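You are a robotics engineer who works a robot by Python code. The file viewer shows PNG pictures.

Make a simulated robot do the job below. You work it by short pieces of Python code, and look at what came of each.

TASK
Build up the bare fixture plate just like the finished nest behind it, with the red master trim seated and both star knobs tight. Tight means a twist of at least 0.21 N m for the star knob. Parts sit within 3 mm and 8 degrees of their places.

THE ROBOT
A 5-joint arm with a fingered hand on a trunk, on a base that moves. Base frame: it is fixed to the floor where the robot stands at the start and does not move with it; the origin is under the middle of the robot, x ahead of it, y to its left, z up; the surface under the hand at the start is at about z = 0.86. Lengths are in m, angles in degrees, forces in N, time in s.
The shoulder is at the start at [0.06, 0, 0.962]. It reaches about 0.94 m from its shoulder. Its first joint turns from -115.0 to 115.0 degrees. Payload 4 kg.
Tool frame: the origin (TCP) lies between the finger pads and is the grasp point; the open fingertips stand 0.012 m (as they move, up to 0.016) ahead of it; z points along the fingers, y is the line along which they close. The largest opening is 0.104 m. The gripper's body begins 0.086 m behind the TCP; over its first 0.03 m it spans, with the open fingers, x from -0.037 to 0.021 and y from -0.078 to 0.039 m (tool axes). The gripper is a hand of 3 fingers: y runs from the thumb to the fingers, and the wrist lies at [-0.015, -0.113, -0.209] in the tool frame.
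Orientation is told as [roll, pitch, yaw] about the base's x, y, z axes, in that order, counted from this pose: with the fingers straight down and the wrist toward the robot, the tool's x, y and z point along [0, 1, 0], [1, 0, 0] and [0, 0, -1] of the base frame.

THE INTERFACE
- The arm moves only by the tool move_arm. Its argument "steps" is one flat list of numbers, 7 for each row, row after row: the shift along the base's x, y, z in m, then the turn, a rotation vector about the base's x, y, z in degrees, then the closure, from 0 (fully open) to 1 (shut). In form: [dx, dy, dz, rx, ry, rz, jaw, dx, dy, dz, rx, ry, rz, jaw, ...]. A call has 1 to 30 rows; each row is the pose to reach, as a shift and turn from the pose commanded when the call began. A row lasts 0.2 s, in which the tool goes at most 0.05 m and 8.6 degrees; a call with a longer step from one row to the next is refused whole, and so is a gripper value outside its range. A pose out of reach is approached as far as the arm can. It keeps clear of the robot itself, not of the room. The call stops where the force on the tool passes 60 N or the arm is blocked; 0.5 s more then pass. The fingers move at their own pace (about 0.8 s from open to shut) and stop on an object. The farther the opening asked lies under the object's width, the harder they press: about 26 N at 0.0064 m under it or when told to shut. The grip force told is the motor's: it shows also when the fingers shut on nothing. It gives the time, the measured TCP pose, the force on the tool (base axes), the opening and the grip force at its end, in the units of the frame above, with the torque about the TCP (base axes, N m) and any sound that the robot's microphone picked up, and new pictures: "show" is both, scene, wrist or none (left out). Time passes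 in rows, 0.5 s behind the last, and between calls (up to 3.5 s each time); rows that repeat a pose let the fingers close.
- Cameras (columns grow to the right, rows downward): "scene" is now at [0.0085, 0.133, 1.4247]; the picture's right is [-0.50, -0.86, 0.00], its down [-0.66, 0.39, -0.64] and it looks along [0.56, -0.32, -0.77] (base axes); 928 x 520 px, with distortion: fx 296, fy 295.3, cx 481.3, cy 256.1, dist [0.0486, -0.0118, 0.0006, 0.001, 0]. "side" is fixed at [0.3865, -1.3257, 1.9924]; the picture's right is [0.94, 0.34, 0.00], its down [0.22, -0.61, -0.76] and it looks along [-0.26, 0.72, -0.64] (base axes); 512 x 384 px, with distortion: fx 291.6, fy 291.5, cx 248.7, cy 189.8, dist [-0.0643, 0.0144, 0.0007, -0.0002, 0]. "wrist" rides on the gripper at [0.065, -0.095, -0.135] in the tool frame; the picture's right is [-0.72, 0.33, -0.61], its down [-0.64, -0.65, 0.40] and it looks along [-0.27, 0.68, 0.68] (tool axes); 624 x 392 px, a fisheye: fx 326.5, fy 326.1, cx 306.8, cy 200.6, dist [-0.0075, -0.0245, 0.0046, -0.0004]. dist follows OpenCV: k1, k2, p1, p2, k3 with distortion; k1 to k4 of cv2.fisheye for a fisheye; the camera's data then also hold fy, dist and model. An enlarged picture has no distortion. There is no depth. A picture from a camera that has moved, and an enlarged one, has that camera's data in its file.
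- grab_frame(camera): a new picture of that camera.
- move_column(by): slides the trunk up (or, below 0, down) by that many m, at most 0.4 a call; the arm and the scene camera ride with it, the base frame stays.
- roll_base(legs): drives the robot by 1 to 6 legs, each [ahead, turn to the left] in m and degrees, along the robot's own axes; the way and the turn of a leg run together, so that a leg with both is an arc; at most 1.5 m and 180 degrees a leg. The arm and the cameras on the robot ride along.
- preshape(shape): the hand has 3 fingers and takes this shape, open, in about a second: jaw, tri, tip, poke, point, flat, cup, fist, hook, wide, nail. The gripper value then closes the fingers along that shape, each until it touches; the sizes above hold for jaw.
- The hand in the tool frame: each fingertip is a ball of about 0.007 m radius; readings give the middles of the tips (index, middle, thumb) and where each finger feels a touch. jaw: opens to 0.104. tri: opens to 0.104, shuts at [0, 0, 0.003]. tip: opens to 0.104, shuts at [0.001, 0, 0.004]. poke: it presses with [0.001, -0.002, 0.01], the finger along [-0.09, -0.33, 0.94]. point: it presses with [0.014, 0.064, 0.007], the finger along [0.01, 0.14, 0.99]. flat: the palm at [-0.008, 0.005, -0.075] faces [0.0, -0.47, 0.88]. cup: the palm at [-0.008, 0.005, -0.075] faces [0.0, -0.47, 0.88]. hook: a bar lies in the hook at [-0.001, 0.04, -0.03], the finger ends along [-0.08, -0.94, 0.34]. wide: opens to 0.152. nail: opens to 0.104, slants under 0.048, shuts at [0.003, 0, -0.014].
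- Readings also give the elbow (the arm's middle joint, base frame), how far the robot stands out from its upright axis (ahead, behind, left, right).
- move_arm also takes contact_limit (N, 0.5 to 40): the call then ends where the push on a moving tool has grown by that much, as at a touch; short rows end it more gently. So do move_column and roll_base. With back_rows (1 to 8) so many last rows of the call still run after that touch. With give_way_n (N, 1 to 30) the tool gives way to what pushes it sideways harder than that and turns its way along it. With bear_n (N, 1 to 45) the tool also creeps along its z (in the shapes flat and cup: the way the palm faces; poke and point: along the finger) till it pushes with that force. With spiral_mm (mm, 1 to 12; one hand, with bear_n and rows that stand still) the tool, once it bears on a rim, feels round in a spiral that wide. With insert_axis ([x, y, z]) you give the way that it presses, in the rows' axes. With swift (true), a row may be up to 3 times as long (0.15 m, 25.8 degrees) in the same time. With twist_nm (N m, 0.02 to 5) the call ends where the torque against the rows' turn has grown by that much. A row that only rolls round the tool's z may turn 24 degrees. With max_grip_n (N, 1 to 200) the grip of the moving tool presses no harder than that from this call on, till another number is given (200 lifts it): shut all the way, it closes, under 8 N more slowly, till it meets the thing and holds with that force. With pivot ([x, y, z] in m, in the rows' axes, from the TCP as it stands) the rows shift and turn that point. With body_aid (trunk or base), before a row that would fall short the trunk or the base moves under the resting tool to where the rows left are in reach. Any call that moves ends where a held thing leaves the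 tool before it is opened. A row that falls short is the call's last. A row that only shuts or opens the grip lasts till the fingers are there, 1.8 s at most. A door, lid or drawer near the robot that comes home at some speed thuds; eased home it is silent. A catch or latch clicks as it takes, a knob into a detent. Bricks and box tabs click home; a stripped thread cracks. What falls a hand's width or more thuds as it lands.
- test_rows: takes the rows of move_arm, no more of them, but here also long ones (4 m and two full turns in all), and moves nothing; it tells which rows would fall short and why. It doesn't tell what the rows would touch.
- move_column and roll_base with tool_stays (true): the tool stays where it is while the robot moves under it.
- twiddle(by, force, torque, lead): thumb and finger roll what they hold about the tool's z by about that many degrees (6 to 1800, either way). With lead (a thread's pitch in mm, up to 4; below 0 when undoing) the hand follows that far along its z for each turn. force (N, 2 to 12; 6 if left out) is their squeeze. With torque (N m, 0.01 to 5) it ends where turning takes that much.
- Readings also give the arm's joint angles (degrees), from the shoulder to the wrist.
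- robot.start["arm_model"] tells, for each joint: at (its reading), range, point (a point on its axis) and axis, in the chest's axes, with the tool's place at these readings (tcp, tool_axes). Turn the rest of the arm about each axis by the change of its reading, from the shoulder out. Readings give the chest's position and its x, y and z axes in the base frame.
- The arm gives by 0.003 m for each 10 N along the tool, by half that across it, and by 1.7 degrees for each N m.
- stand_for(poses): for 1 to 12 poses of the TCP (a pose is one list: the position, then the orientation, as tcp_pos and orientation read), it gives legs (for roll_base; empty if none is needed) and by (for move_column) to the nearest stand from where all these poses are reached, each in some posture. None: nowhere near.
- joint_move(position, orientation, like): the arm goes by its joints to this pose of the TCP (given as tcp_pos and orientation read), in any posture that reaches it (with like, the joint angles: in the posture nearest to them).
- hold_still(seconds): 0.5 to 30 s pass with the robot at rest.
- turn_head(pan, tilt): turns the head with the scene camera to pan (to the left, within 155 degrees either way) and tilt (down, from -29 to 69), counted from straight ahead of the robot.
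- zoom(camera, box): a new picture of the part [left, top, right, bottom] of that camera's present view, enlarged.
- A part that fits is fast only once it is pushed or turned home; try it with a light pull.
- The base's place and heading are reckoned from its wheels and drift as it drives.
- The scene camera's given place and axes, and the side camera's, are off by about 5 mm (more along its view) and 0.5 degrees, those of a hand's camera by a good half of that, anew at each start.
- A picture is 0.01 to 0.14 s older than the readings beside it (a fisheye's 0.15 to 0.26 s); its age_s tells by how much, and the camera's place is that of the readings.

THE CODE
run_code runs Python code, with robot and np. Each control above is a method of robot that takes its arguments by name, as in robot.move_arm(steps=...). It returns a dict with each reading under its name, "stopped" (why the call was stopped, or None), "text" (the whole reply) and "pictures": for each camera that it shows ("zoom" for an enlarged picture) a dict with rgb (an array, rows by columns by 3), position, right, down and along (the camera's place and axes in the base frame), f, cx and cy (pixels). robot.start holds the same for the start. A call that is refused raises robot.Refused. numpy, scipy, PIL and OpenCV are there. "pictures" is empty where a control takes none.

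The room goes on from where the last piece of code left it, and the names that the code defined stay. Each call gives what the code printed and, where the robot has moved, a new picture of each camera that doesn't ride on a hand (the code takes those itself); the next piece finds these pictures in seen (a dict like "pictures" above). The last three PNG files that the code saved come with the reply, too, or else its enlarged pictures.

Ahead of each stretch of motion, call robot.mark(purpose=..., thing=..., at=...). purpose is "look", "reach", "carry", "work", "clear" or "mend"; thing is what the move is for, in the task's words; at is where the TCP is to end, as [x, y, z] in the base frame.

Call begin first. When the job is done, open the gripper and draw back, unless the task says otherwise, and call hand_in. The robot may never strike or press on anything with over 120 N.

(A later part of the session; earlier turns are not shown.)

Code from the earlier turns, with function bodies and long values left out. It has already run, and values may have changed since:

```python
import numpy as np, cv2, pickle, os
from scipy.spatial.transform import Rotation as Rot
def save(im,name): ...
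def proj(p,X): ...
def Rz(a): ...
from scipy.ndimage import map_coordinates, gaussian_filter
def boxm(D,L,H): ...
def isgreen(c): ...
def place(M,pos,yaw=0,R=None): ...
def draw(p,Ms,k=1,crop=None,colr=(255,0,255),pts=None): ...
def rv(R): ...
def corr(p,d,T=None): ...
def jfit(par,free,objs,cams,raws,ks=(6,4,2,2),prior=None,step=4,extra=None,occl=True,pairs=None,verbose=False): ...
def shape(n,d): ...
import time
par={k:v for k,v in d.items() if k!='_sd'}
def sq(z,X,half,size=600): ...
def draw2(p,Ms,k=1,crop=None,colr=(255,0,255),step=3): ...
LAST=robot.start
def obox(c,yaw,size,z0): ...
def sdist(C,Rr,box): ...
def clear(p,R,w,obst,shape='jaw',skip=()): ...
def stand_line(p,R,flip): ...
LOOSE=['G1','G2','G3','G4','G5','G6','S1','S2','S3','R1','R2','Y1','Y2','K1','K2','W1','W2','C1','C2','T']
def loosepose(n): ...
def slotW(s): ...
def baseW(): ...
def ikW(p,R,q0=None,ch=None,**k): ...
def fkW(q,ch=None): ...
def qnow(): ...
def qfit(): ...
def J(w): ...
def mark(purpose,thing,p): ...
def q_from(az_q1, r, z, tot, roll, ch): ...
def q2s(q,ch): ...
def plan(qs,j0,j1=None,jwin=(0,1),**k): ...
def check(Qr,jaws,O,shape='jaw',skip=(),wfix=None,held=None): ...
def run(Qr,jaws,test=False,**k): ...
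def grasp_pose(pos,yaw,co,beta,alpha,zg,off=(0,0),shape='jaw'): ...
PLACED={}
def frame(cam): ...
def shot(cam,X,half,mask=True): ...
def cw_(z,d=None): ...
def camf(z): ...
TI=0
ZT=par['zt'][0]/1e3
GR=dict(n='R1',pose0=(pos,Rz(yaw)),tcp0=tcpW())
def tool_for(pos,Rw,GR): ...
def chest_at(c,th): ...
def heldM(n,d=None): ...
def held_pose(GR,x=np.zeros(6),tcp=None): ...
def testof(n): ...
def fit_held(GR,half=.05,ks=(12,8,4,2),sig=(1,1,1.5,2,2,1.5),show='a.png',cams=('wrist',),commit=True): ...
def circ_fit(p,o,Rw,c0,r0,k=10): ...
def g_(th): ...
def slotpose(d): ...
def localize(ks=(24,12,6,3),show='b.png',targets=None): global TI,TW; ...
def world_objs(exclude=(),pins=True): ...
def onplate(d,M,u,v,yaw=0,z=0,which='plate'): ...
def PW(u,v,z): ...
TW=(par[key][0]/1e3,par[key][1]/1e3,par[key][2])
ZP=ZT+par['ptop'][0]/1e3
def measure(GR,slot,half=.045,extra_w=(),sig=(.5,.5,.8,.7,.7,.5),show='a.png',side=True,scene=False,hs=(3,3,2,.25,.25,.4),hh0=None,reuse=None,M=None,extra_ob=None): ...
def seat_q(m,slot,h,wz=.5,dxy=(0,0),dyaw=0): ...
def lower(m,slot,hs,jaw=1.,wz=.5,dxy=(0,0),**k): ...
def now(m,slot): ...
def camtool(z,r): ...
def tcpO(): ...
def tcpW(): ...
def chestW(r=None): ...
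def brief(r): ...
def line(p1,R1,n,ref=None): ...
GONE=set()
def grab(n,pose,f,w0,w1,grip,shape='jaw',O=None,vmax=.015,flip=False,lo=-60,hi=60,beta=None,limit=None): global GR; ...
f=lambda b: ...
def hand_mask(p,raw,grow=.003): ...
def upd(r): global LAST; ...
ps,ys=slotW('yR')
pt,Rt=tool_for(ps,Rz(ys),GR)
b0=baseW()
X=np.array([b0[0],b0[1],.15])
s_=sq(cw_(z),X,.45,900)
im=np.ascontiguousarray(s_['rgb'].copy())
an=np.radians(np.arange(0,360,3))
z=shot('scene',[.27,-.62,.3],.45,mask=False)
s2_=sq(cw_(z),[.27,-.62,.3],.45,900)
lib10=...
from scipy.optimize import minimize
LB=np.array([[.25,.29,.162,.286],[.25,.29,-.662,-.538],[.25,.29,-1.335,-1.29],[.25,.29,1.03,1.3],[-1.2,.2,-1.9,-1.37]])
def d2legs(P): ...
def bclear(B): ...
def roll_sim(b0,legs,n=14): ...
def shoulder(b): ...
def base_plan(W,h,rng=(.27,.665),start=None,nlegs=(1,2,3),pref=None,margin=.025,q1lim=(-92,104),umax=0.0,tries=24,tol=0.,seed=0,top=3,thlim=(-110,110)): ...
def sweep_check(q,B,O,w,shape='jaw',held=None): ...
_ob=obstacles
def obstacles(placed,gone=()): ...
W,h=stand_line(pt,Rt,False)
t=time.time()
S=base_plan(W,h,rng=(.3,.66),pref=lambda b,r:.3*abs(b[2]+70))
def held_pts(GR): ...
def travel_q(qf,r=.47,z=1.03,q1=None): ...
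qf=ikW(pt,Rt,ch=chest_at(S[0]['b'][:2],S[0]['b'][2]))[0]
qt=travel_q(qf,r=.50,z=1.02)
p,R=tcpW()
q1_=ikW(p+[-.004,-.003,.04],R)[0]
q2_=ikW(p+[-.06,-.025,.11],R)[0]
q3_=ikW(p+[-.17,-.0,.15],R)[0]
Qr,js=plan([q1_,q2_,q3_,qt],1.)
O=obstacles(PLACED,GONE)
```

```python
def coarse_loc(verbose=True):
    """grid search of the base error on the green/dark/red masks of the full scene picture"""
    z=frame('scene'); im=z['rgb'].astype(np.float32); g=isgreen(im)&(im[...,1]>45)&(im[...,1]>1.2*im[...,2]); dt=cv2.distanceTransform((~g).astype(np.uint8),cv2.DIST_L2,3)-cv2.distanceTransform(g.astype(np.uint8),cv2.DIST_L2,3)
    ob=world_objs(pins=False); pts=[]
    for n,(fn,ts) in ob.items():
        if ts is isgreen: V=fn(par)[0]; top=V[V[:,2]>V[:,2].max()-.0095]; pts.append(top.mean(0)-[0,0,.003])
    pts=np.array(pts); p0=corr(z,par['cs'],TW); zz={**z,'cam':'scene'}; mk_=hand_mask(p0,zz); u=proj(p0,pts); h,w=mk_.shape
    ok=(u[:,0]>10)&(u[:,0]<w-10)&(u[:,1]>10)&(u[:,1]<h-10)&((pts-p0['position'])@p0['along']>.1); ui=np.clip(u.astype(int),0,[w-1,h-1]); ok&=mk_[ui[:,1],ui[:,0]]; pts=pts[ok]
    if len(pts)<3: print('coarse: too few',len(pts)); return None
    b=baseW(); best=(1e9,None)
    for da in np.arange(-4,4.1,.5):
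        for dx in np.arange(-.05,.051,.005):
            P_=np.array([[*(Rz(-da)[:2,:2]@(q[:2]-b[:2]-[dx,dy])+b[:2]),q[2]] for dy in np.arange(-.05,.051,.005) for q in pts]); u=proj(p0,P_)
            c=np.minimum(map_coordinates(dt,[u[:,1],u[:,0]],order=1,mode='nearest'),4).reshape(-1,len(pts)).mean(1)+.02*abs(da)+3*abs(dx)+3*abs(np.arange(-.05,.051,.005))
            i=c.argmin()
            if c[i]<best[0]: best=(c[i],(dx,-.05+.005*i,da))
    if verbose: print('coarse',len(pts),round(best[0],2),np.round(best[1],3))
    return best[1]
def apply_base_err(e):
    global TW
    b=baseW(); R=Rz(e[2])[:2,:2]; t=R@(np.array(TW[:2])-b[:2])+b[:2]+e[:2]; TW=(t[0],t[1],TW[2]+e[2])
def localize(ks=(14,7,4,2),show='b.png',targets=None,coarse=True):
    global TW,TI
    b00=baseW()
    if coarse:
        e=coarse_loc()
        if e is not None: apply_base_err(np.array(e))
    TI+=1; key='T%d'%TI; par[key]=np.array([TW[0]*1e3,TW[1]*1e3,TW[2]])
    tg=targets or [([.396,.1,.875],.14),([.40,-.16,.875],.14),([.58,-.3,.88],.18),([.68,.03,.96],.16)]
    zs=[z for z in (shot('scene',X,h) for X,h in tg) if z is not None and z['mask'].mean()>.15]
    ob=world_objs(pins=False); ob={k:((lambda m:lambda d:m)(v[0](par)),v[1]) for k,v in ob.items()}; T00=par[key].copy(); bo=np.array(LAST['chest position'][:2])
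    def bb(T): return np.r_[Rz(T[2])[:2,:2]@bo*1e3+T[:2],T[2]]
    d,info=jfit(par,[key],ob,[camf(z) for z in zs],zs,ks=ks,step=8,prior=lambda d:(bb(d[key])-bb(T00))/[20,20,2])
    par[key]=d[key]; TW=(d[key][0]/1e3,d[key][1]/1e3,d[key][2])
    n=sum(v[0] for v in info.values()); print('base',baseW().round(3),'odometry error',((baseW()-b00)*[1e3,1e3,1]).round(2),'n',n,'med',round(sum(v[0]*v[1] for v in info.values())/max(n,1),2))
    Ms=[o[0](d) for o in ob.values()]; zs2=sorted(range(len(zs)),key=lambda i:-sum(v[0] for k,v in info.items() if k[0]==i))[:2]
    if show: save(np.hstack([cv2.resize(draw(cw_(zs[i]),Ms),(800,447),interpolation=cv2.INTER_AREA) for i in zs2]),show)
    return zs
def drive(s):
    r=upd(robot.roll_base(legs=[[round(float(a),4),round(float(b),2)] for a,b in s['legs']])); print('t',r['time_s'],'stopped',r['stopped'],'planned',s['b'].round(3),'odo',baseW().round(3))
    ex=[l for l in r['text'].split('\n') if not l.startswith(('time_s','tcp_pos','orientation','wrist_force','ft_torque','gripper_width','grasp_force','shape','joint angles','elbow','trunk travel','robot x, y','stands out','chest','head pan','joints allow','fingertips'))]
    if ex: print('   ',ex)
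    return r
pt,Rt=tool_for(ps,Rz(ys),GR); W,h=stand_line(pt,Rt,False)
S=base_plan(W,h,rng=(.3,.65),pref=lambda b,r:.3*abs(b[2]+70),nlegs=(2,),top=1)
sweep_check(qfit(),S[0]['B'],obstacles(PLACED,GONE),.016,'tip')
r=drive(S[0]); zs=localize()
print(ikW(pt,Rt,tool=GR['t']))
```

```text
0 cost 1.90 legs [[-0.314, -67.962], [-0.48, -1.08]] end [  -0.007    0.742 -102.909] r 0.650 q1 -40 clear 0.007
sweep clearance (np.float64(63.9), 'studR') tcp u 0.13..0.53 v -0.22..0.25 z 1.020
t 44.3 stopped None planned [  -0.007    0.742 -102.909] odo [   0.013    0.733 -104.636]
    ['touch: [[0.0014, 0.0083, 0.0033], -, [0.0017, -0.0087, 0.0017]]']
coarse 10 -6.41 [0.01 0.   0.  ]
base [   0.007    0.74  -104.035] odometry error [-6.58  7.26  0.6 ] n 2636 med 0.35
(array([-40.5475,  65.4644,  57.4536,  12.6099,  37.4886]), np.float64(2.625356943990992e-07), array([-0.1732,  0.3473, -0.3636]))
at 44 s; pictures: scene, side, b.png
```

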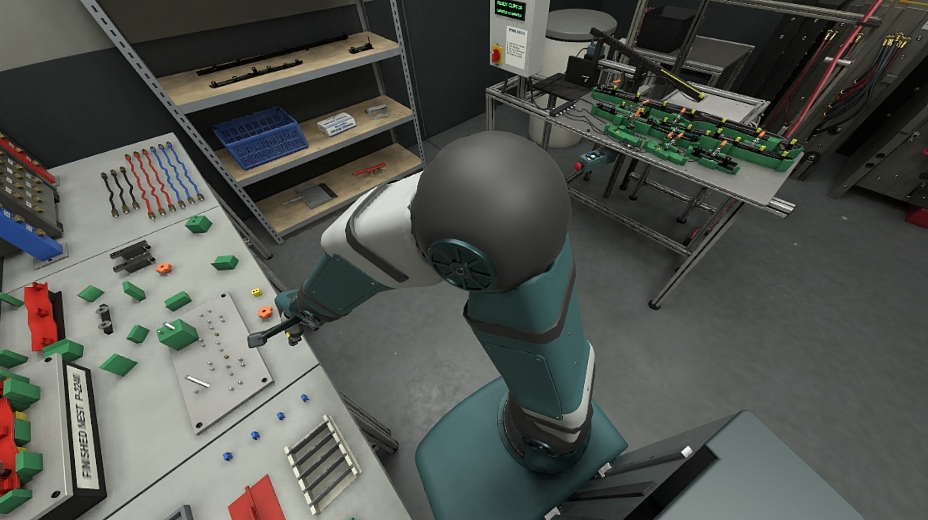

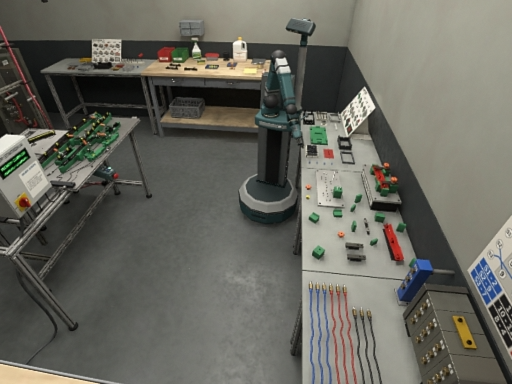

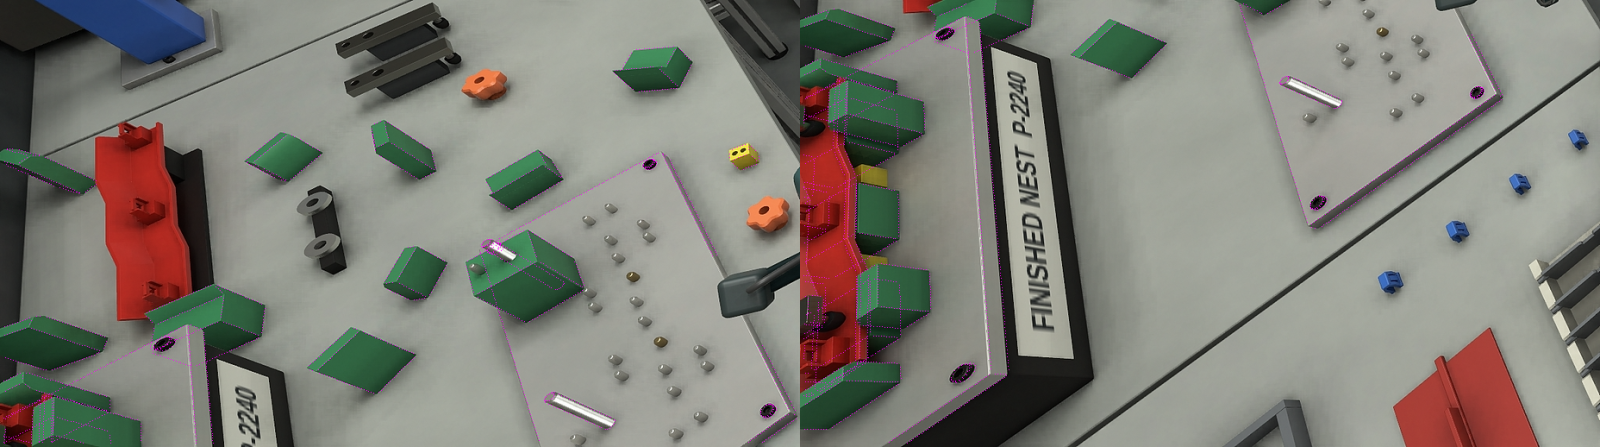

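```python
def hover(slot,h,via=(0,0,.05),shape='jaw',w=None,wz=.5,vmax=.04,more=()):
    ps,ys=slotW(slot); pt,Rt=tool_for(ps,Rz(ys),GR); k=dict(tool=GR['t'],wrot=np.diag([1,1,wz]),q0=qnow())
    qh,e,rr=ikW(pt+[0,0,h],Rt,**k); qa=ikW(pt+[0,0,h]+np.array(via),Rt,**k)[0]; print('residual rot',rr.round(2))
    Qr,js=plan([*more,qa,qh],1.,vmax=vmax); c,lim=check(Qr,js,obstacles(PLACED,GONE),shape,wfix=w,held=held_pts(GR))
    assert c>1 and not lim
    Qr=np.vstack([Qr,qh]); js=np.r_[js,1]
    r=run(Qr,js); print('err',((tcpW()[0]-fkW(qh)[0])*1e3).round(2)); return r
r=hover('yR',.014,via=(-.02,.02,.05),shape='tip',w=.016)
m=measure(GR,'yR',half=.025,sig=(.3,.3,.5,1,1,.7),scene=True)
```

```text
residual rot [-0.07  0.14 -0.61]
rows 11 min clearance (np.float64(8.8), 'pin_sM', 10)  q end [-40.5  64.   58.   13.6  37.8]
t 46.9 W [376.8 -15.4 898.9] ori [ 25.5  -0.5 -93. ] F(W) [-0.5 -0.2 -0.2] M [0.0, -0.01, -0.02] w 0.0149 g 9.5 q [-40.5  63.6  58.5  13.7  38. ] chest z 1.1186 stopped None
    fingertips: [[0.0009, 0.0116, 0.0045], [-0.0079, -0.0029, -0.057], [0.001, -0.0143, 0.0015]] | touch: [[0.0013, 0.0081, 0.0047], -, [0.0005, -0.0089, 0.0015]]
err [1.36 1.31 1.82]
x [ 0.28  0.22 -0.28  0.14  0.2  -0.03] hh [-3.74  0.1  -0.08  0.25  0.08  0.08] side [-0.06 -0.1 ] {('wrist', False): (1144, 0.85), ('wrist', True): (106, 0.24), ('side', False): (1032, 0.29), ('scene', False): (738, 0.34), ('scene', True): (3, 0.97)}
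OFFSET from seat mm [-3.28 -2.09 14.41] rot [ 0.55 -0.06 -0.59]
at 47 s; pictures: scene, side, a.png
```

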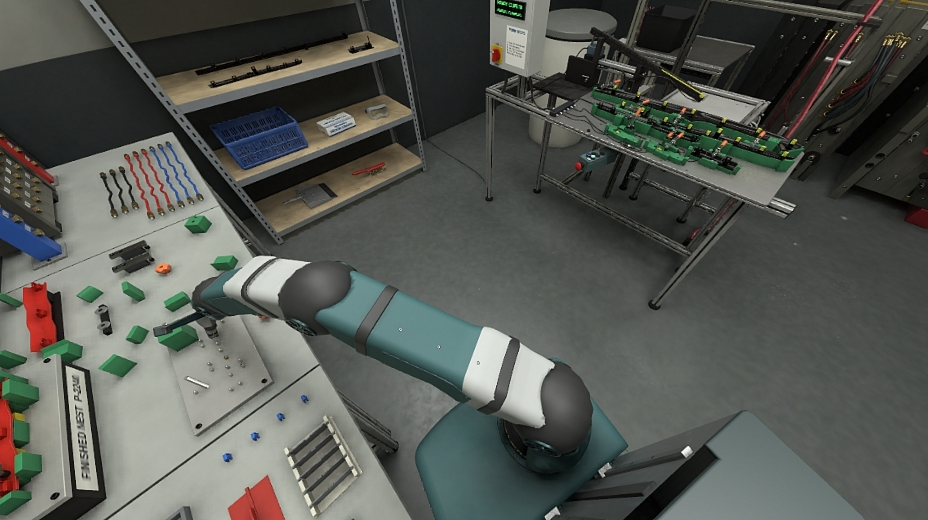

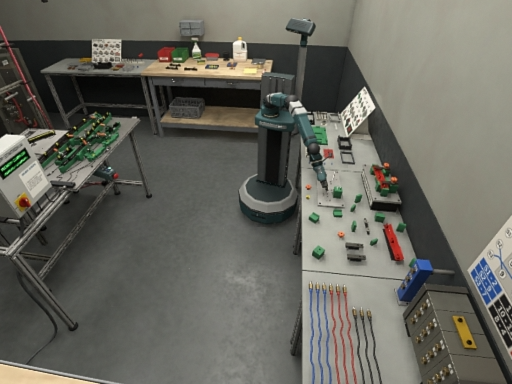

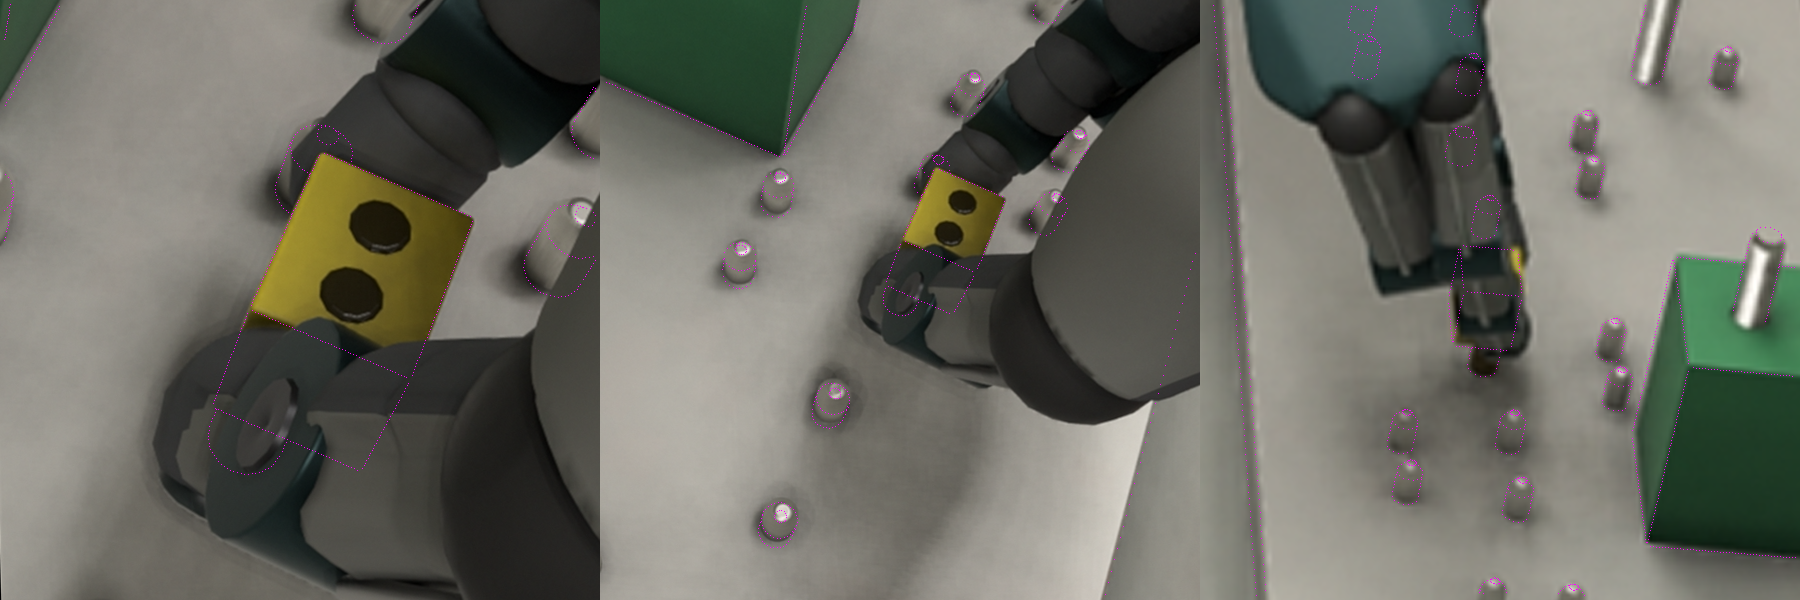

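```python
ACT={}
def placed_model(n): return lambda d:onplate(d,shape(n,d),*(np.array(slotpose(d)[PLACED[n]])+d.get('a'+n,np.zeros(4))[:3]),z=d.get('a'+n,np.zeros(4))[3])
_wo2=world_objs
def world_objs(exclude=(),pins=True):
    o=_wo2(exclude,pins)
    for n in PLACED:
        if n in o: o[n]=(placed_model(n),testof(n))
    return o
def fit_placed(n,cams=('side','scene'),zs=None,show='c.png',half=.05):
    ps,ys=slotW(PLACED[n]); X=ps+[0,0,.015]
    zs=[z for z in (shot(c,X,.1) for c in cams) if z is not None] if zs is None else zs
    ob={k:v for k,v in world_objs().items() if k[0]!='n' and (k in PLACED or k not in LOOSE)}
    ob={k:(v if k==n else ((lambda m:lambda d:m)(v[0](par)),v[1] if k not in PLACED else 'occ')) for k,v in ob.items()}
    d={**par,'a'+n:par.get('a'+n,np.zeros(4))}
    for i in range(len(zs)): d['s%d'%i]=np.zeros(2)
    def cf(i):
        q0=cw_(zs[i])
        return lambda d:{**q0,'position':q0['position']+(d['s%d'%i][0]*q0['right']+d['s%d'%i][1]*q0['down'])/1e3}
    cams_=[cf(i) for i in range(len(zs))]; ss=['s%d'%i for i in range(len(zs))]
    d,info=jfit(d,['a'+n]+ss,ob,cams_,zs,ks=(8,4,2,2),prior=lambda d:np.r_[d['a'+n]*[.2,.2,.1,.3],np.concatenate([d[s] for s in ss])*.5])
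    print(n,'in',PLACED[n],'du,dv,dyaw,dz',d['a'+n].round(2),'sd',d['_sd']['a'+n].round(2),{zs[k[0]]['cam']:v for k,v in info.items() if k[1]==n})
    par['a'+n]=d['a'+n]
    if show: save(np.hstack([draw2(sq(c(d),X,half),[o[0](d) for o in ob.values()]) for c in cams_]),show)
    return d['a'+n]
fit_placed('R1')
m=measure(GR,'yR',half=.025,sig=(.3,.3,.5,1,1,.7),scene=True,reuse=m['zs'])
print([(z['cam'],round(z['f'])) for z in m['zs']])
```

```text
R1 in rR du,dv,dyaw,dz [ 0.28  0.34 -1.43 -0.13] sd [0.04 0.07 0.1  0.07] {'side': (76, 0.07), 'scene': (84, 0.07)}
x [ 0.04 -0.03 -0.03  0.17  0.2   0.02] hh [-3.88  1.33  0.86  0.33  0.14  0.03] side [-0.06 -0.11] {('wrist', False): (1391, 0.43), ('wrist', True): (106, 0.21), ('side', False): (1031, 0.27), ('scene', False): (749, 0.29), ('scene', True): (3, 0.28)}
OFFSET from seat mm [-3.37 -0.8  15.4 ] rot [ 0.78 -0.21 -0.58]
[('wrist', 1932), ('wrist', 808), ('wrist', 1611), ('wrist', 1311), ('side', 1837), ('side', 1785), ('scene', 1698)]
at 47 s; pictures: c.png, a.png
```

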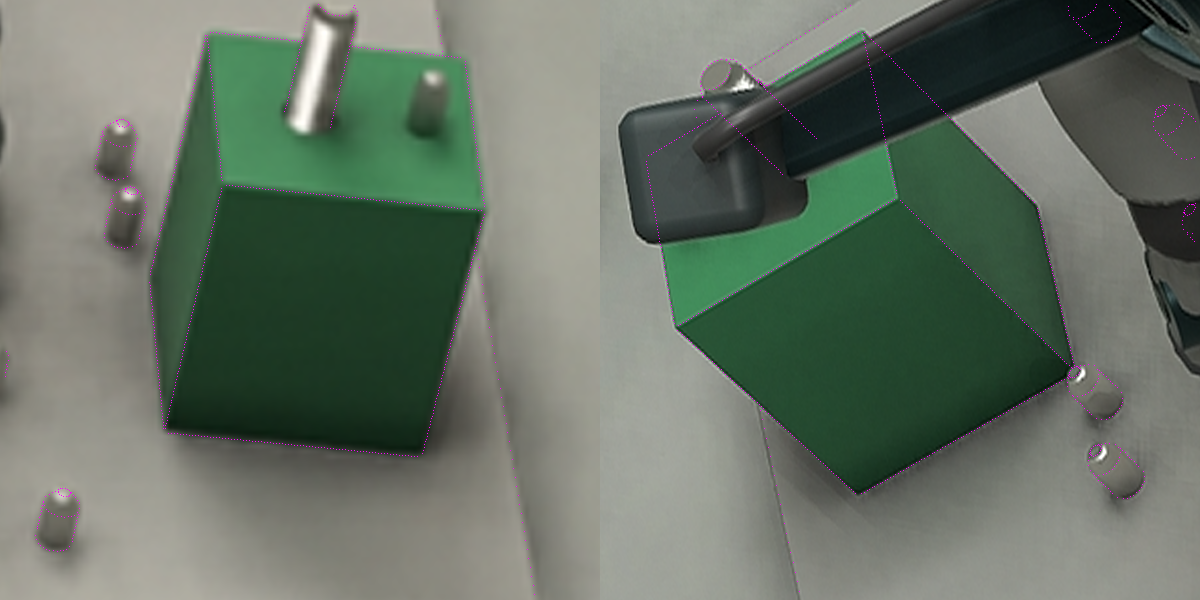

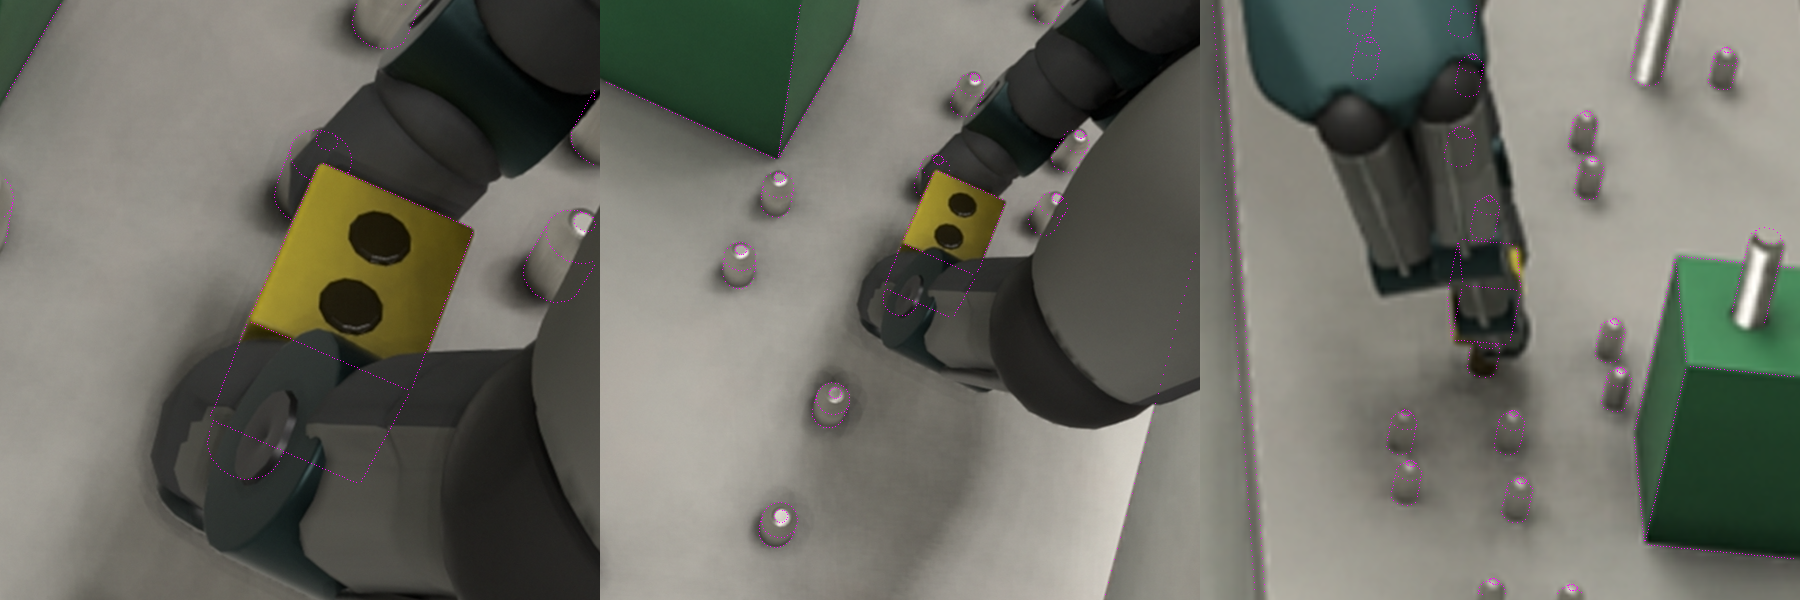

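```python
import inspect
src_measure='''
def measure(GR,slot,half=.045,extra_w=(),sig=(.5,.5,.8,.7,.7,.5),show='a.png',side=True,scene=False,hs=(3,3,2,.25,.25,.4),hh0=None,reuse=None,M=None,extra_ob=None,coarse=True):
    n=GR['n']; tcp=tcpW(); pos,Rw=held_pose(GR); M=heldM(n) if M is None else M; X=pos+Rw@M[0].mean(0); ps,ys=slotW(slot)
    p0=np.array([*ps[:2],ZP if slot[0] not in 'cwk' else ps[2]])
    if reuse is None:
        zs=[shot('wrist',X,half),shot('wrist',p0,.06)]
        f0=corr(frame('wrist'),par['cw'],TW); m0=hand_mask(f0,{**f0,'cam':'wrist'})
        cand=[PW(u,v,0) for u,v in((-62,158),(62,158),(-62,-158),(62,-158),(-20,125),(-20,-125),(-25,75),(-25,-75),(-10,0),(40,80),(40,-80))]+list(extra_w)
        for c in cand:
            u=proj(f0,c)[0]
            if 15<u[0]<600 and 15<u[1]<380 and (c-f0['position'])@f0['along']>.05 and m0[int(u[1]),int(u[0])] and np.linalg.norm(c-p0)>.045: zs.append(shot('wrist',c,.045))
        if side: zs+=[shot('side',X,.1),shot('side',PW(0,0,0),.17)]
        if scene: zs+=[shot('scene',X,.1)]
        zs=[z for z in zs if z is not None]
    else: zs=reuse
    def hp(d):
        Rh=Rot.from_rotvec(d['hh'][3:],degrees=True).as_matrix(); return tcp[0]+d['hh'][:3]/1e3,Rh@tcp[1],Rh
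    def held(d):
        p,R,_=hp(d); a,b=held_pose(GR,d['x'],(p,R)); return a,b
    def cf(z):
        q0=cw_(z)
        def f(d):
            q=dict(q0)
            if z['cam']=='wrist':
                p,R,Rh=hp(d); q['position']=p+Rh@(q0['position']-tcp[0])
                for k in('right','down','along'): q[k]=Rh@q0[k]
            else:
                o=d['s'+z['cam']]; q['position']=q0['position']+(o[0]*q0['right']+o[1]*q0['down'])/1e3
            return q
        return f
    ob={k:v for k,v in world_objs().items() if k[0]!='n' or k=='nest' or k.startswith('nscr')}
    if extra_ob: ob.update(extra_ob)
    ob={k:((lambda m:lambda d:m)(v[0](par)),v[1]) for k,v in ob.items()}
    ob['held']=(lambda d:place(M,held(d)[0],R=held(d)[1]),testof(n))
    cams=[cf(z) for z in zs]
    d={**par,'x':np.zeros(6),'hh':np.zeros(6) if hh0 is None else np.array(hh0,float),'sside':np.zeros(2),'sscene':np.zeros(2)}
    fr=['x','hh','sside','sscene']
    pr=lambda d:np.r_[d['x']/np.array(sig),d['hh']/np.array(hs),d['sside'],d['sscene']/2]*2
    pr1=lambda d:np.r_[d['x']/np.array(sig)*3,d['hh']/np.array([5,5,1.5,.05,.05,.3]),d['sside']*5,d['sscene']]*2
    if coarse:
        for z in zs: z['ks']=min(1.3,z['f']/np.linalg.norm(cw_(z)['position']-(X if z is zs[0] else p0))/5000+.15) if z['cam']=='wrist' else .35
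        d,info=jfit(d,fr,{k:v for k,v in ob.items() if not k.startswith('p_') or k[2]=='y'},cams,zs,ks=(26,14,8),prior=pr1,step=10); d.pop('_sd',None)
    for z in zs: z['ks']=1 if z['cam']=='wrist' else .7
    d,info=jfit(d,fr,ob,cams,zs,ks=(9,6),prior=pr,step=9); d.pop('_sd',None)
    for it in range(3):
        h0=d['hh'].copy(); d,info=jfit(d,fr,ob,cams,zs,ks=(4,2.5) if it==0 else (3,),prior=pr,step=6); d.pop('_sd',None)
        if it and abs(d['hh']-h0)[:3].max()<.08: break
    a,b=held(d); e=(a-ps)*1e3; rot=rv(b@Rz(ys).T)
    st={}
    for (vi,nm),(k,m) in info.items():
        s=st.setdefault((zs[vi]['cam'],nm=='held'),[0,0]); s[0]+=k; s[1]+=k*m
    print('x',d['x'].round(2),'hh',d['hh'].round(2),'side',d['sside'].round(2),{k[0]+'*'*k[1]:(v[0],round(v[1]/v[0],2)) for k,v in st.items()})
    print('OFFSET from seat mm',e.round(2),'rot',rot.round(2))
    Ms=[o[0](d) for o in ob.values()]
    ims=[draw2(sq(cams[0](d),X,half,500),Ms),draw2(sq(cams[1](d),p0,.06,500),Ms)]
    if side:
        i=[j for j,z in enumerate(zs) if z['cam']=='side'][0]; ims.append(draw2(sq(cams[i](d),X,max(.06,half*1.4),500),Ms))
    if show: save(np.hstack(ims),show)
    Ro=Rot.from_rotvec(d['x'][3:],degrees=True).as_matrix(); GR['t']=Ro@GR['t']+d['x'][:3]/1e3; GR['R']=Ro@GR['R']
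    p,R,Rh=hp(d); return dict(tcp=(p,R),read=tcp,obj=(a,b),e=e,rot=rot,zs=zs,d=d)
'''
exec(src_measure)
m=measure(GR,'yR',half=.025,sig=(.3,.3,.5,1,1,.7),scene=True,reuse=m['zs'],hh0=m['d']['hh'],coarse=False)
r=lower(m,'yR',[13,11,10.5,10.5])
m=measure(GR,'yR',half=.025,sig=(.3,.3,.5,1,1,.7),hh0=m['d']['hh'],coarse=False)
```

```text
x [ 0.04 -0.06 -0.08  0.09  0.07  0.03] hh [-3.87  1.33  0.85  0.32  0.14  0.02] side [-0.09 -0.11] {'wrist': (1402, 0.45), 'wrist*': (106, 0.21), 'side': (1062, 0.29), 'scene': (762, 0.31), 'scene*': (3, 0.17)}
OFFSET from seat mm [-3.35 -0.72 15.49] rot [ 0.86 -0.28 -0.58]
residual rot [ 0.04 -0.07  0.3 ] q [-40.9  64.2  58.2  12.7  37.3]
t 48.5 W [380.3 -13.7 893.6] ori [ 25.2  -1.6 -91.9] F(W) [ 0.1 -0.8 -0.3] M [0.02, 0.0, 0.03] w 0.0149 g 10.1 q [-40.8  64.   58.9  12.1  36.9] chest z 1.1186 stopped None
    fingertips: [[0.0009, 0.0116, 0.0045], [-0.0079, -0.0029, -0.057], [0.001, -0.0143, 0.0015]] | touch: [[0.0008, 0.0082, 0.0041], -, [0.0008, -0.0093, 0.0017]]
by readings: offset [ 0.07  0.84 10.16] rot [-0.22  0.08  0.52]
x [ 0.02 -0.04 -0.11  0.02 -0.14  0.23] hh [-3.3  -1.05  0.88  0.18 -0.01 -0.1 ] side [-0.09 -0.11] {'wrist': (1395, 0.5), 'wrist*': (110, 0.21), 'side': (1083, 0.29)}
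OFFSET from seat mm [ 0.62 -1.5  10.3 ] rot [-0.24  0.06  0.2 ]
at 49 s; pictures: scene, side, a.png
```

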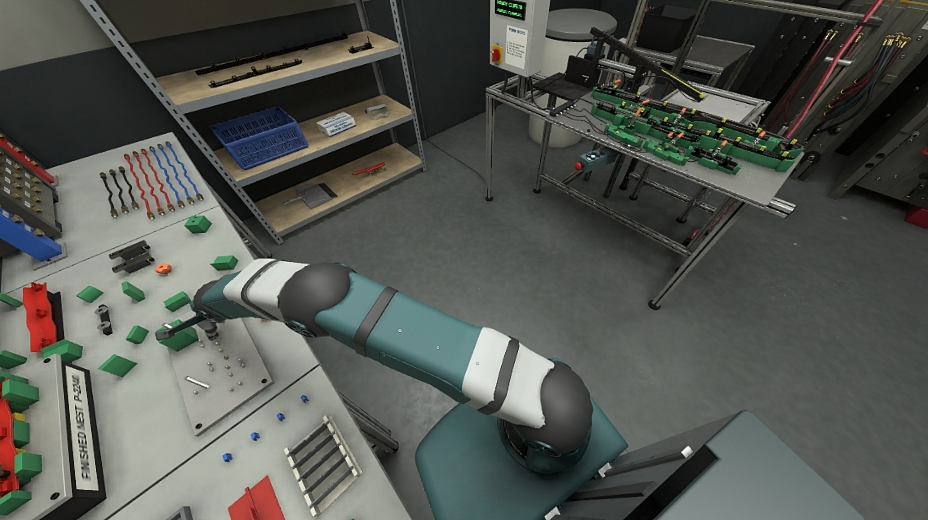

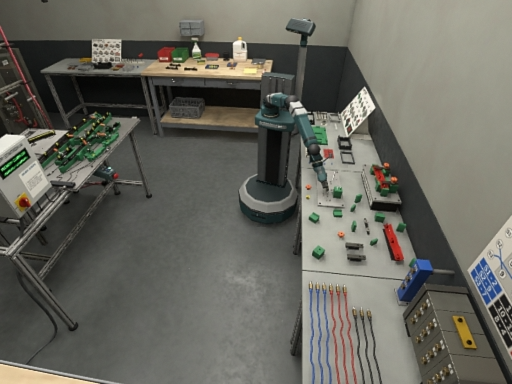

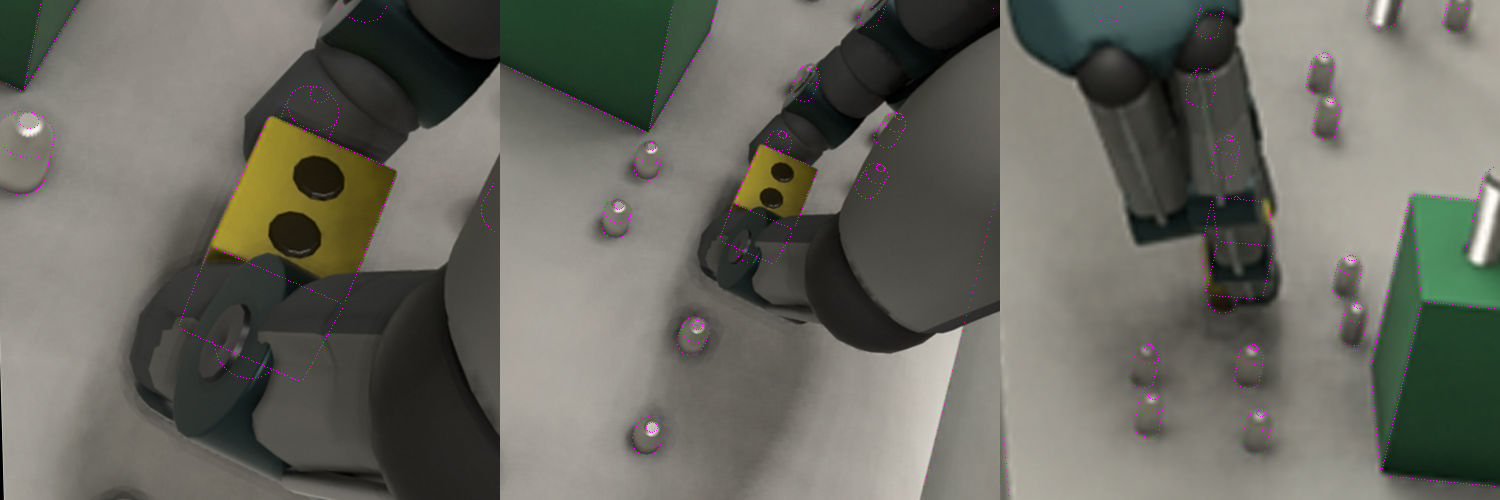

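```python
r=lower(m,'yR',[9.5,8.5,7,5,3,1,0,-1.2],contact_limit=5)
m2=measure(GR,'yR',half=.025,sig=(.3,.3,.5,1,1,.7),hh0=m['d']['hh'],coarse=False)
```

```text
residual rot [ 0.01 -0.02  0.09] q [-41.   65.   58.7  11.4  37.2]
t 50.4 W [378.1 -13.2 884.5] ori [ 25.3  -1.7 -92. ] F(W) [ 0.2 -2.6  3.3] M [-0.02, -0.06, -0.04] w 0.0144 g 9.9 q [-40.8  64.5  59.5  10.6  36.9] chest z 1.1186 stopped None
    fingertips: [[0.001, 0.0127, 0.0038], [-0.0079, -0.0029, -0.057], [-0.0002, -0.0126, 0.0025]] | touch: [[0.0011, 0.0084, 0.004], -, [0.0006, -0.0088, 0.0018]]
by readings: offset [-1.58 -1.04  1.2 ] rot [-0.36 -0.03  0.04]
x [-0.08 -0.38  0.56  0.17 -0.03 -0.19] hh [-2.11 -0.97  1.02  0.54 -0.01  0.44] side [ 0.06 -0.2 ] {'wrist': (853, 0.75), 'wrist*': (78, 0.2), 'side': (1046, 0.28)}
OFFSET from seat mm [-0.22 -0.51  0.78] rot [0.08 0.   0.82]
at 50 s; pictures: scene, side, a.png
```

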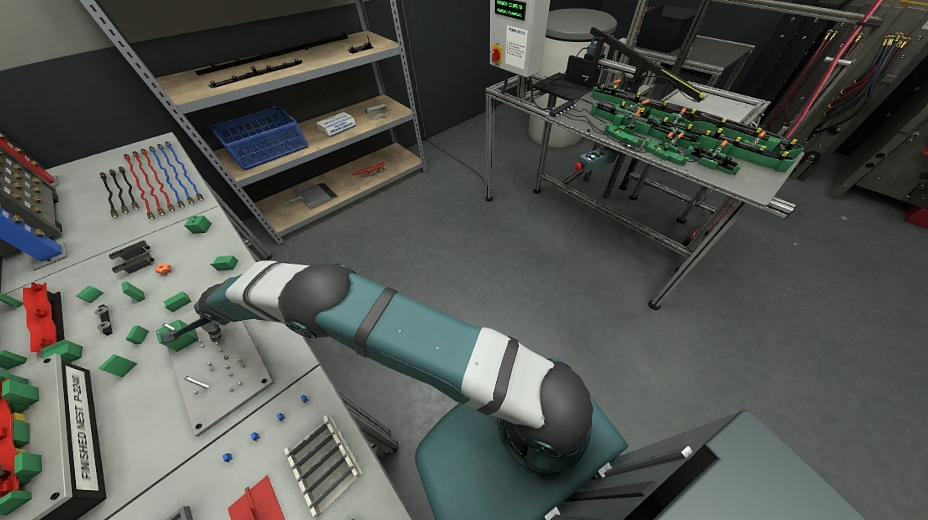

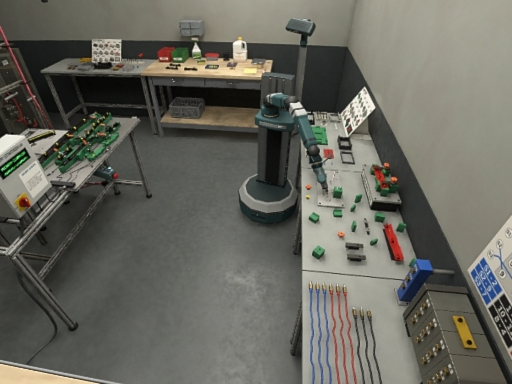

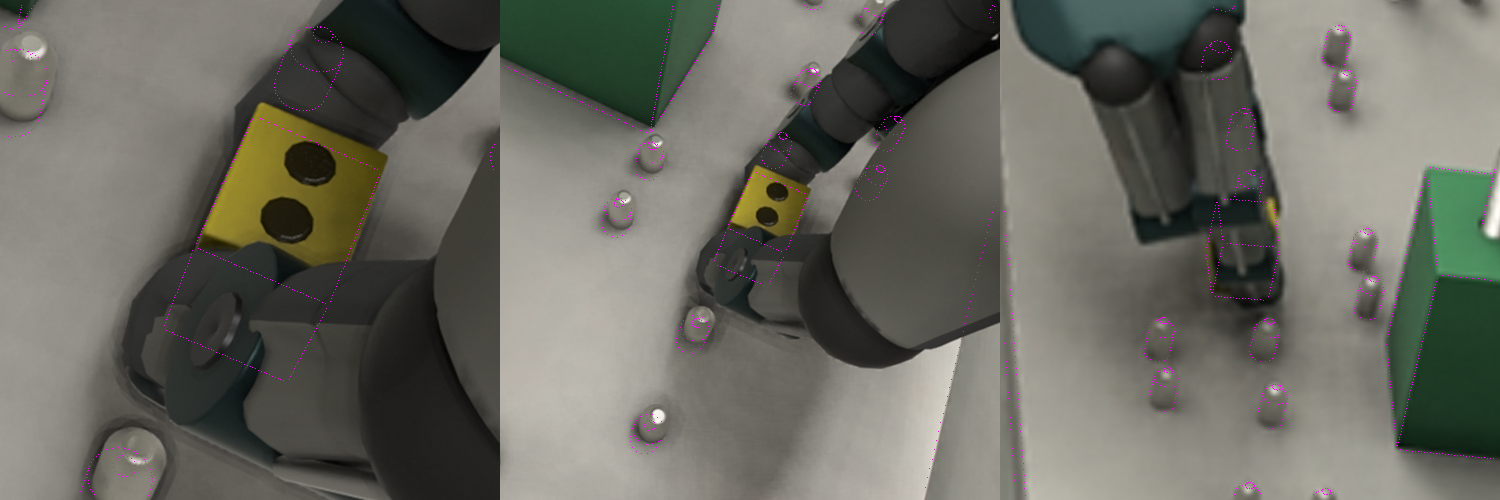

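```python
src_measure=src_measure.replace("coarse=True):","coarse=True,tcp=None):").replace("tcp=tcpW(); pos,Rw=held_pose(GR);","tcp=tcpW() if tcp is None else tcp; pos,Rw=held_pose(GR,tcp=tcp);")
exec(src_measure)
import copy
G_=copy.deepcopy(GR)
print('earlier pictures, other starts')
for h0 in([-3.3,1.3,.9,0,0,0],[-3.3,-1,.9,0,0,0]):
    measure(copy.deepcopy(G_),'yR',half=.025,sig=(.5,.5,.5,1,1,.7),reuse=m['zs'],tcp=m['read'],hh0=h0,show='b.png')
print('now')
m2=measure(GR,'yR',half=.025,sig=(1,1,1,1,1,.7),reuse=m2['zs'],hh0=[-2.5,1,1,0,0,0])
```

```text
earlier pictures, other starts
x [ 0.07  0.4  -0.54 -0.12 -0.03  0.22] hh [-3.3  -1.05  0.88  0.18 -0.01 -0.1 ] side [-0.09 -0.11] {'wrist': (1394, 0.5), 'wrist*': (111, 0.19), 'side': (1083, 0.29)}
OFFSET from seat mm [ 0.6  -1.5  10.27] rot [-0.17  0.12  0.2 ]
x [ 0.07  0.4  -0.54 -0.12 -0.03  0.22] hh [-3.3  -1.05  0.88  0.18 -0.01 -0.1 ] side [-0.09 -0.11] {'wrist': (1394, 0.5), 'wrist*': (111, 0.19), 'side': (1083, 0.29)}
OFFSET from seat mm [ 0.6  -1.5  10.27] rot [-0.17  0.12  0.2 ]
now
x [ 0.6   0.91 -1.39  0.24 -0.38  0.01] hh [-1.81  1.46  0.96  0.18 -0.    0.08] side [ 0.06 -0.2 ] {'wrist': (1536, 0.49), 'wrist*': (119, 0.15), 'side': (1043, 0.28)}
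OFFSET from seat mm [-0.08  1.03  2.26] rot [-0.05  0.38  0.54]
at 50 s; pictures: b.png, a.png
```

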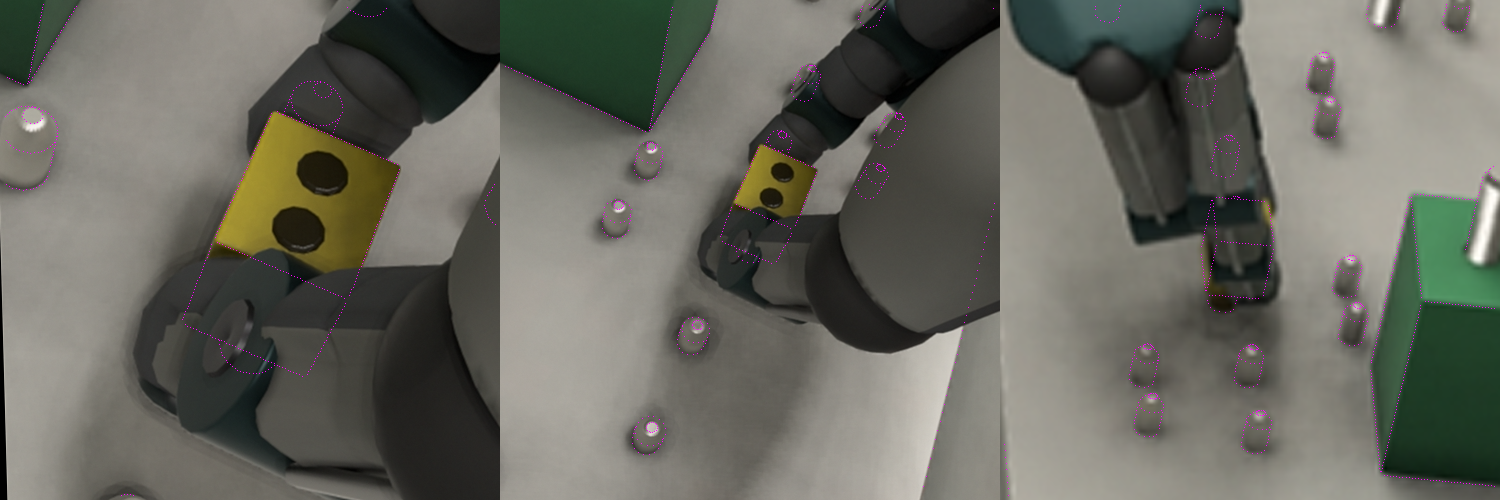

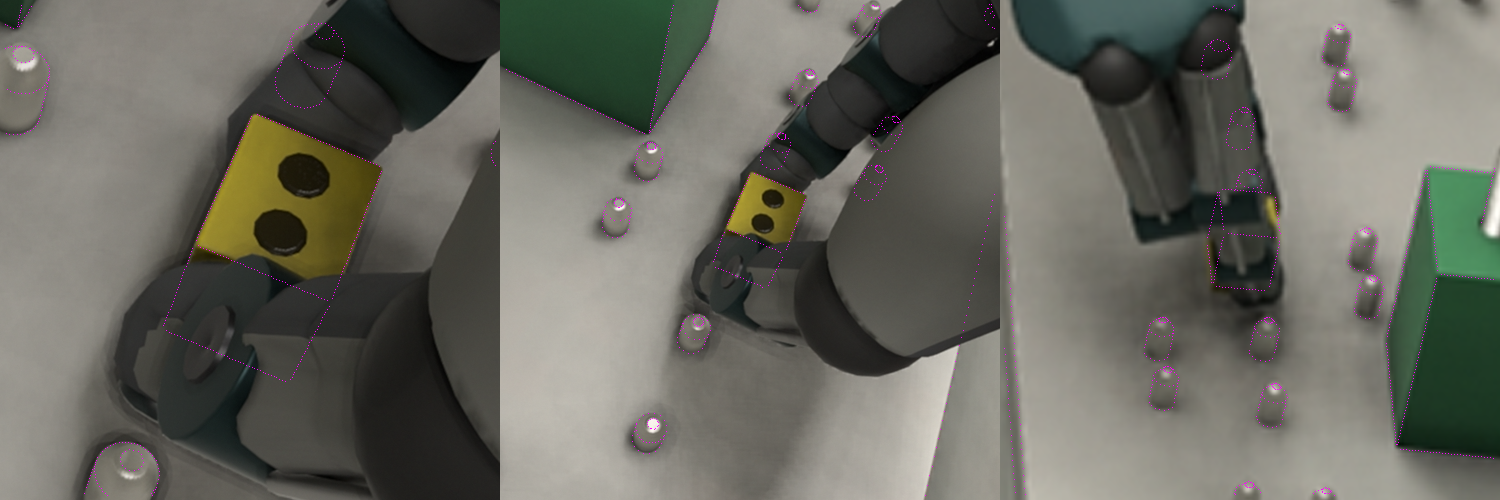

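```python
def release(thing,w,up,rest,shape='jaw',shift=(0,0,0),w2=None,jwin=(.3,.8),skip=(),minc=-3):
    p,R=tcpW(); n=GR['n']; q0=ikW(p+np.array(shift),R,q0=qnow())[0]; ql=ikW(p+np.array(shift)+np.array(up),R,q0=qnow())[0]
    mark('clear',thing,fkW(rest[-1])[0] if rest else p+up)
    Qr,js=plan([ql,*rest],J(w),J(w if w2 is None else w2),jwin=jwin); Qr=np.vstack([q0,Qr]); js=np.r_[J(w),js]
    c,lim=check(Qr[2:],js[2:],obstacles(PLACED,GONE-{n}),shape,skip=skip); assert c>minc and not lim
    r=run(Qr,js); GONE.discard(n); return r
PLACED['Y2']='yR'
# next: tall support
pos,yaw=loosepose('S1')
for al in(0,4,8):
    for bb in(22,26,30,34):
        pg,Rg=grasp_pose(pos,yaw,90,bb,al,.025,off=(.002,0)); Wp_,hp_=stand_line(pg,Rg,False)
        ps,ys=slotW('sR'); pq,Rq=grasp_pose(ps,ys,90,bb,al,.025,off=(.002,0)); Wq,hq=stand_line(pq,Rq,False)
        print(al,bb,'pick az %.1f shoulder'%np.degrees(np.arctan2(hp_[1],hp_[0])),(Wp_[:2]-.672*hp_).round(3),clear(pg,Rg,.056,obstacles(PLACED,('S1',)))[:2],'| place az %.1f'%np.degrees(np.arctan2(hq[1],hq[0])),(Wq[:2]-.672*hq).round(3),clear(pq,Rq,.05,obstacles(PLACED,('S1',)))[:2])
```

```text
0 22 pick az -35.0 shoulder [-0.009  0.252] [(np.float64(14.9), 'table'), (np.float64(15.8), 'nest')] | place az 62.8 [ 0.007 -0.764] [(np.float64(-2.1), 'Y2'), (np.float64(13.2), 'pin_eR')]
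0 26 pick az -38.7 shoulder [0.019 0.301] [(np.float64(9.8), 'nest'), (np.float64(14.5), 'table')] | place az 59.1 [-0.045 -0.742] [(np.float64(-2.5), 'Y2'), (np.float64(13.2), 'pin_eR')]
0 30 pick az -42.1 shoulder [0.047 0.344] [(np.float64(3.8), 'nest'), (np.float64(14.1), 'table')] | place az 55.7 [-0.092 -0.721] [(np.float64(-2.9), 'Y2'), (np.float64(13.1), 'pin_eR')]
0 34 pick az -45.1 shoulder [0.073 0.383] [(np.float64(-2.3), 'nest'), (np.float64(13.7), 'table')] | place az 52.7 [-0.134 -0.7  ] [(np.float64(-3.3), 'Y2'), (np.float64(13.1), 'pin_eR')]
4 22 pick az -31.9 shoulder [-0.044  0.22 ] [(np.float64(14.5), 'nest'), (np.float64(15.8), 'table')] | place az 66.0 [ 0.043 -0.794] [(np.float64(-0.0), 'Y2'), (np.float64(11.5), 'pin_eR')]
4 26 pick az -35.3 shoulder [-0.02   0.267] [(np.float64(8.6), 'nest'), (np.float64(15.8), 'table')] | place az 62.5 [-0.007 -0.777] [(np.float64(-0.5), 'Y2'), (np.float64(11.5), 'pin_eR')]
4 30 pick az -38.4 shoulder [0.004 0.309] [(np.float64(2.6), 'nest'), (np.float64(15.8), 'table')] | place az 59.4 [-0.052 -0.759] [(np.float64(-1.0), 'Y2'), (np.float64(11.4), 'pin_eR')]
4 34 pick az -41.3 shoulder [0.027 0.347] [(np.float64(-3.3), 'nest'), (np.float64(15.7), 'table')] | place az 56.5 [-0.093 -0.741] [(np.float64(-1.5), 'Y2'), (np.float64(11.4), 'pin_eR')]
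8 22 pick az -29.1 shoulder [-0.075  0.191] [(np.float64(13.2), 'nest'), (np.float64(13.4), 'table')] | place az 68.7 [ 0.077 -0.821] [(np.float64(2.1), 'Y2'), (np.float64(10.1), 'pin_eR')]
8 26 pick az -32.2 shoulder [-0.055  0.235] [(np.float64(7.4), 'nest'), (np.float64(13.5), 'table')] | place az 65.6 [ 0.03  -0.806] [(np.float64(1.5), 'Y2'), (np.float64(10.1), 'pin_eR')]
8 30 pick az -35.1 shoulder [-0.034  0.275] [(np.float64(1.6), 'nest'), (np.float64(13.6), 'table')] | place az 62.7 [-0.013 -0.792] [(np.float64(0.9), 'Y2'), (np.float64(10.0), 'pin_eR')]
8 34 pick az -37.8 shoulder [-0.014  0.312] [(np.float64(-4.2), 'nest'), (np.float64(13.7), 'table')] | place az 60.1 [-0.052 -0.776] [(np.float64(0.4), 'Y2'), (np.float64(10.0), 'pin_eR')]
at 50 s; pictures: none, as the robot has not moved
```

```python
fS1=lambda b:grasp_pose(*loosepose('S1'),90,b,2,.026,off=(.002,0))
pg,Rg=fS1(23.5); W,h=stand_line(pg,Rg,False)
S=base_plan(W,h,rng=(.5,.672),pref=lambda b,r:.3*abs(b[2]+90),nlegs=(2,3),margin=.018,umax=.01)
qf=ikW(pg,Rg,ch=chest_at(S[0]['b'][:2],S[0]['b'][2]))[0]; print(qf)
qt=travel_q(qf,r=.5,z=1.05); O=obstacles(PLACED); sweep_check(qt,S[0]['B'],O,.104)
p,R=tcpW(); qa=ikW(p+[-.03,.03,.11],R)[0]
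r=release('far yellow sensor',.021,[0,0,.035],[qa,qt],'tip',shift=(0,-.001,0),skip=('Y2',))
fit_placed('Y2',half=.025)
```

```text
0 cost 1.73 legs [[0.399, 0.888], [0.067, 66.904]] end [ -0.066   0.29  -36.272] r 0.672 q1 -2 clear 0.018
1 cost 1.79 legs [[0.313, 1.002], [0.144, 27.23], [0.0, 39.561]] end [ -0.066   0.29  -36.271] r 0.672 q1 -2 clear 0.018
2 cost 4.35 legs [[0.006, 156.585], [-0.626, -6.897], [0.365, -81.894]] end [ -0.066   0.29  -36.27 ] r 0.672 q1 -2 clear 0.018
[ -1.5255  70.9426  43.1039  21.4131 -34.6354]
sweep clearance (np.float64(89.6), 'studR') tcp u -0.21..0.39 v -0.23..0.16 z 1.050
rows 18 min clearance (np.float64(25.2), 'R1', 0)  q end [ -1.5   5.9 125.8   3.7 -34.6]
t 54.8 W [-120.9  193.5 1048.3] ori [-23.5  -2.  -75.6] F(W) [-0.7  1.  -0.2] M [0.04, 0.01, -0.02] w 0.0195 g 0.0 q [ -1.5   6.1 126.3   3.  -34.5] chest z 1.1186 stopped None
    fingertips: [[-0.0003, 0.0183, 0.0038], [-0.0083, -0.0045, -0.0493], [-0.0001, -0.018, 0.0027]] | heard: snap
Y2 in yR du,dv,dyaw,dz [ 0.03 -0.08  0.26  0.09] sd [0.06 0.15 0.32 0.15] {'side': (15, 0.14), 'scene': (57, 0.09)}
at 55 s; pictures: scene, side, c.png
```

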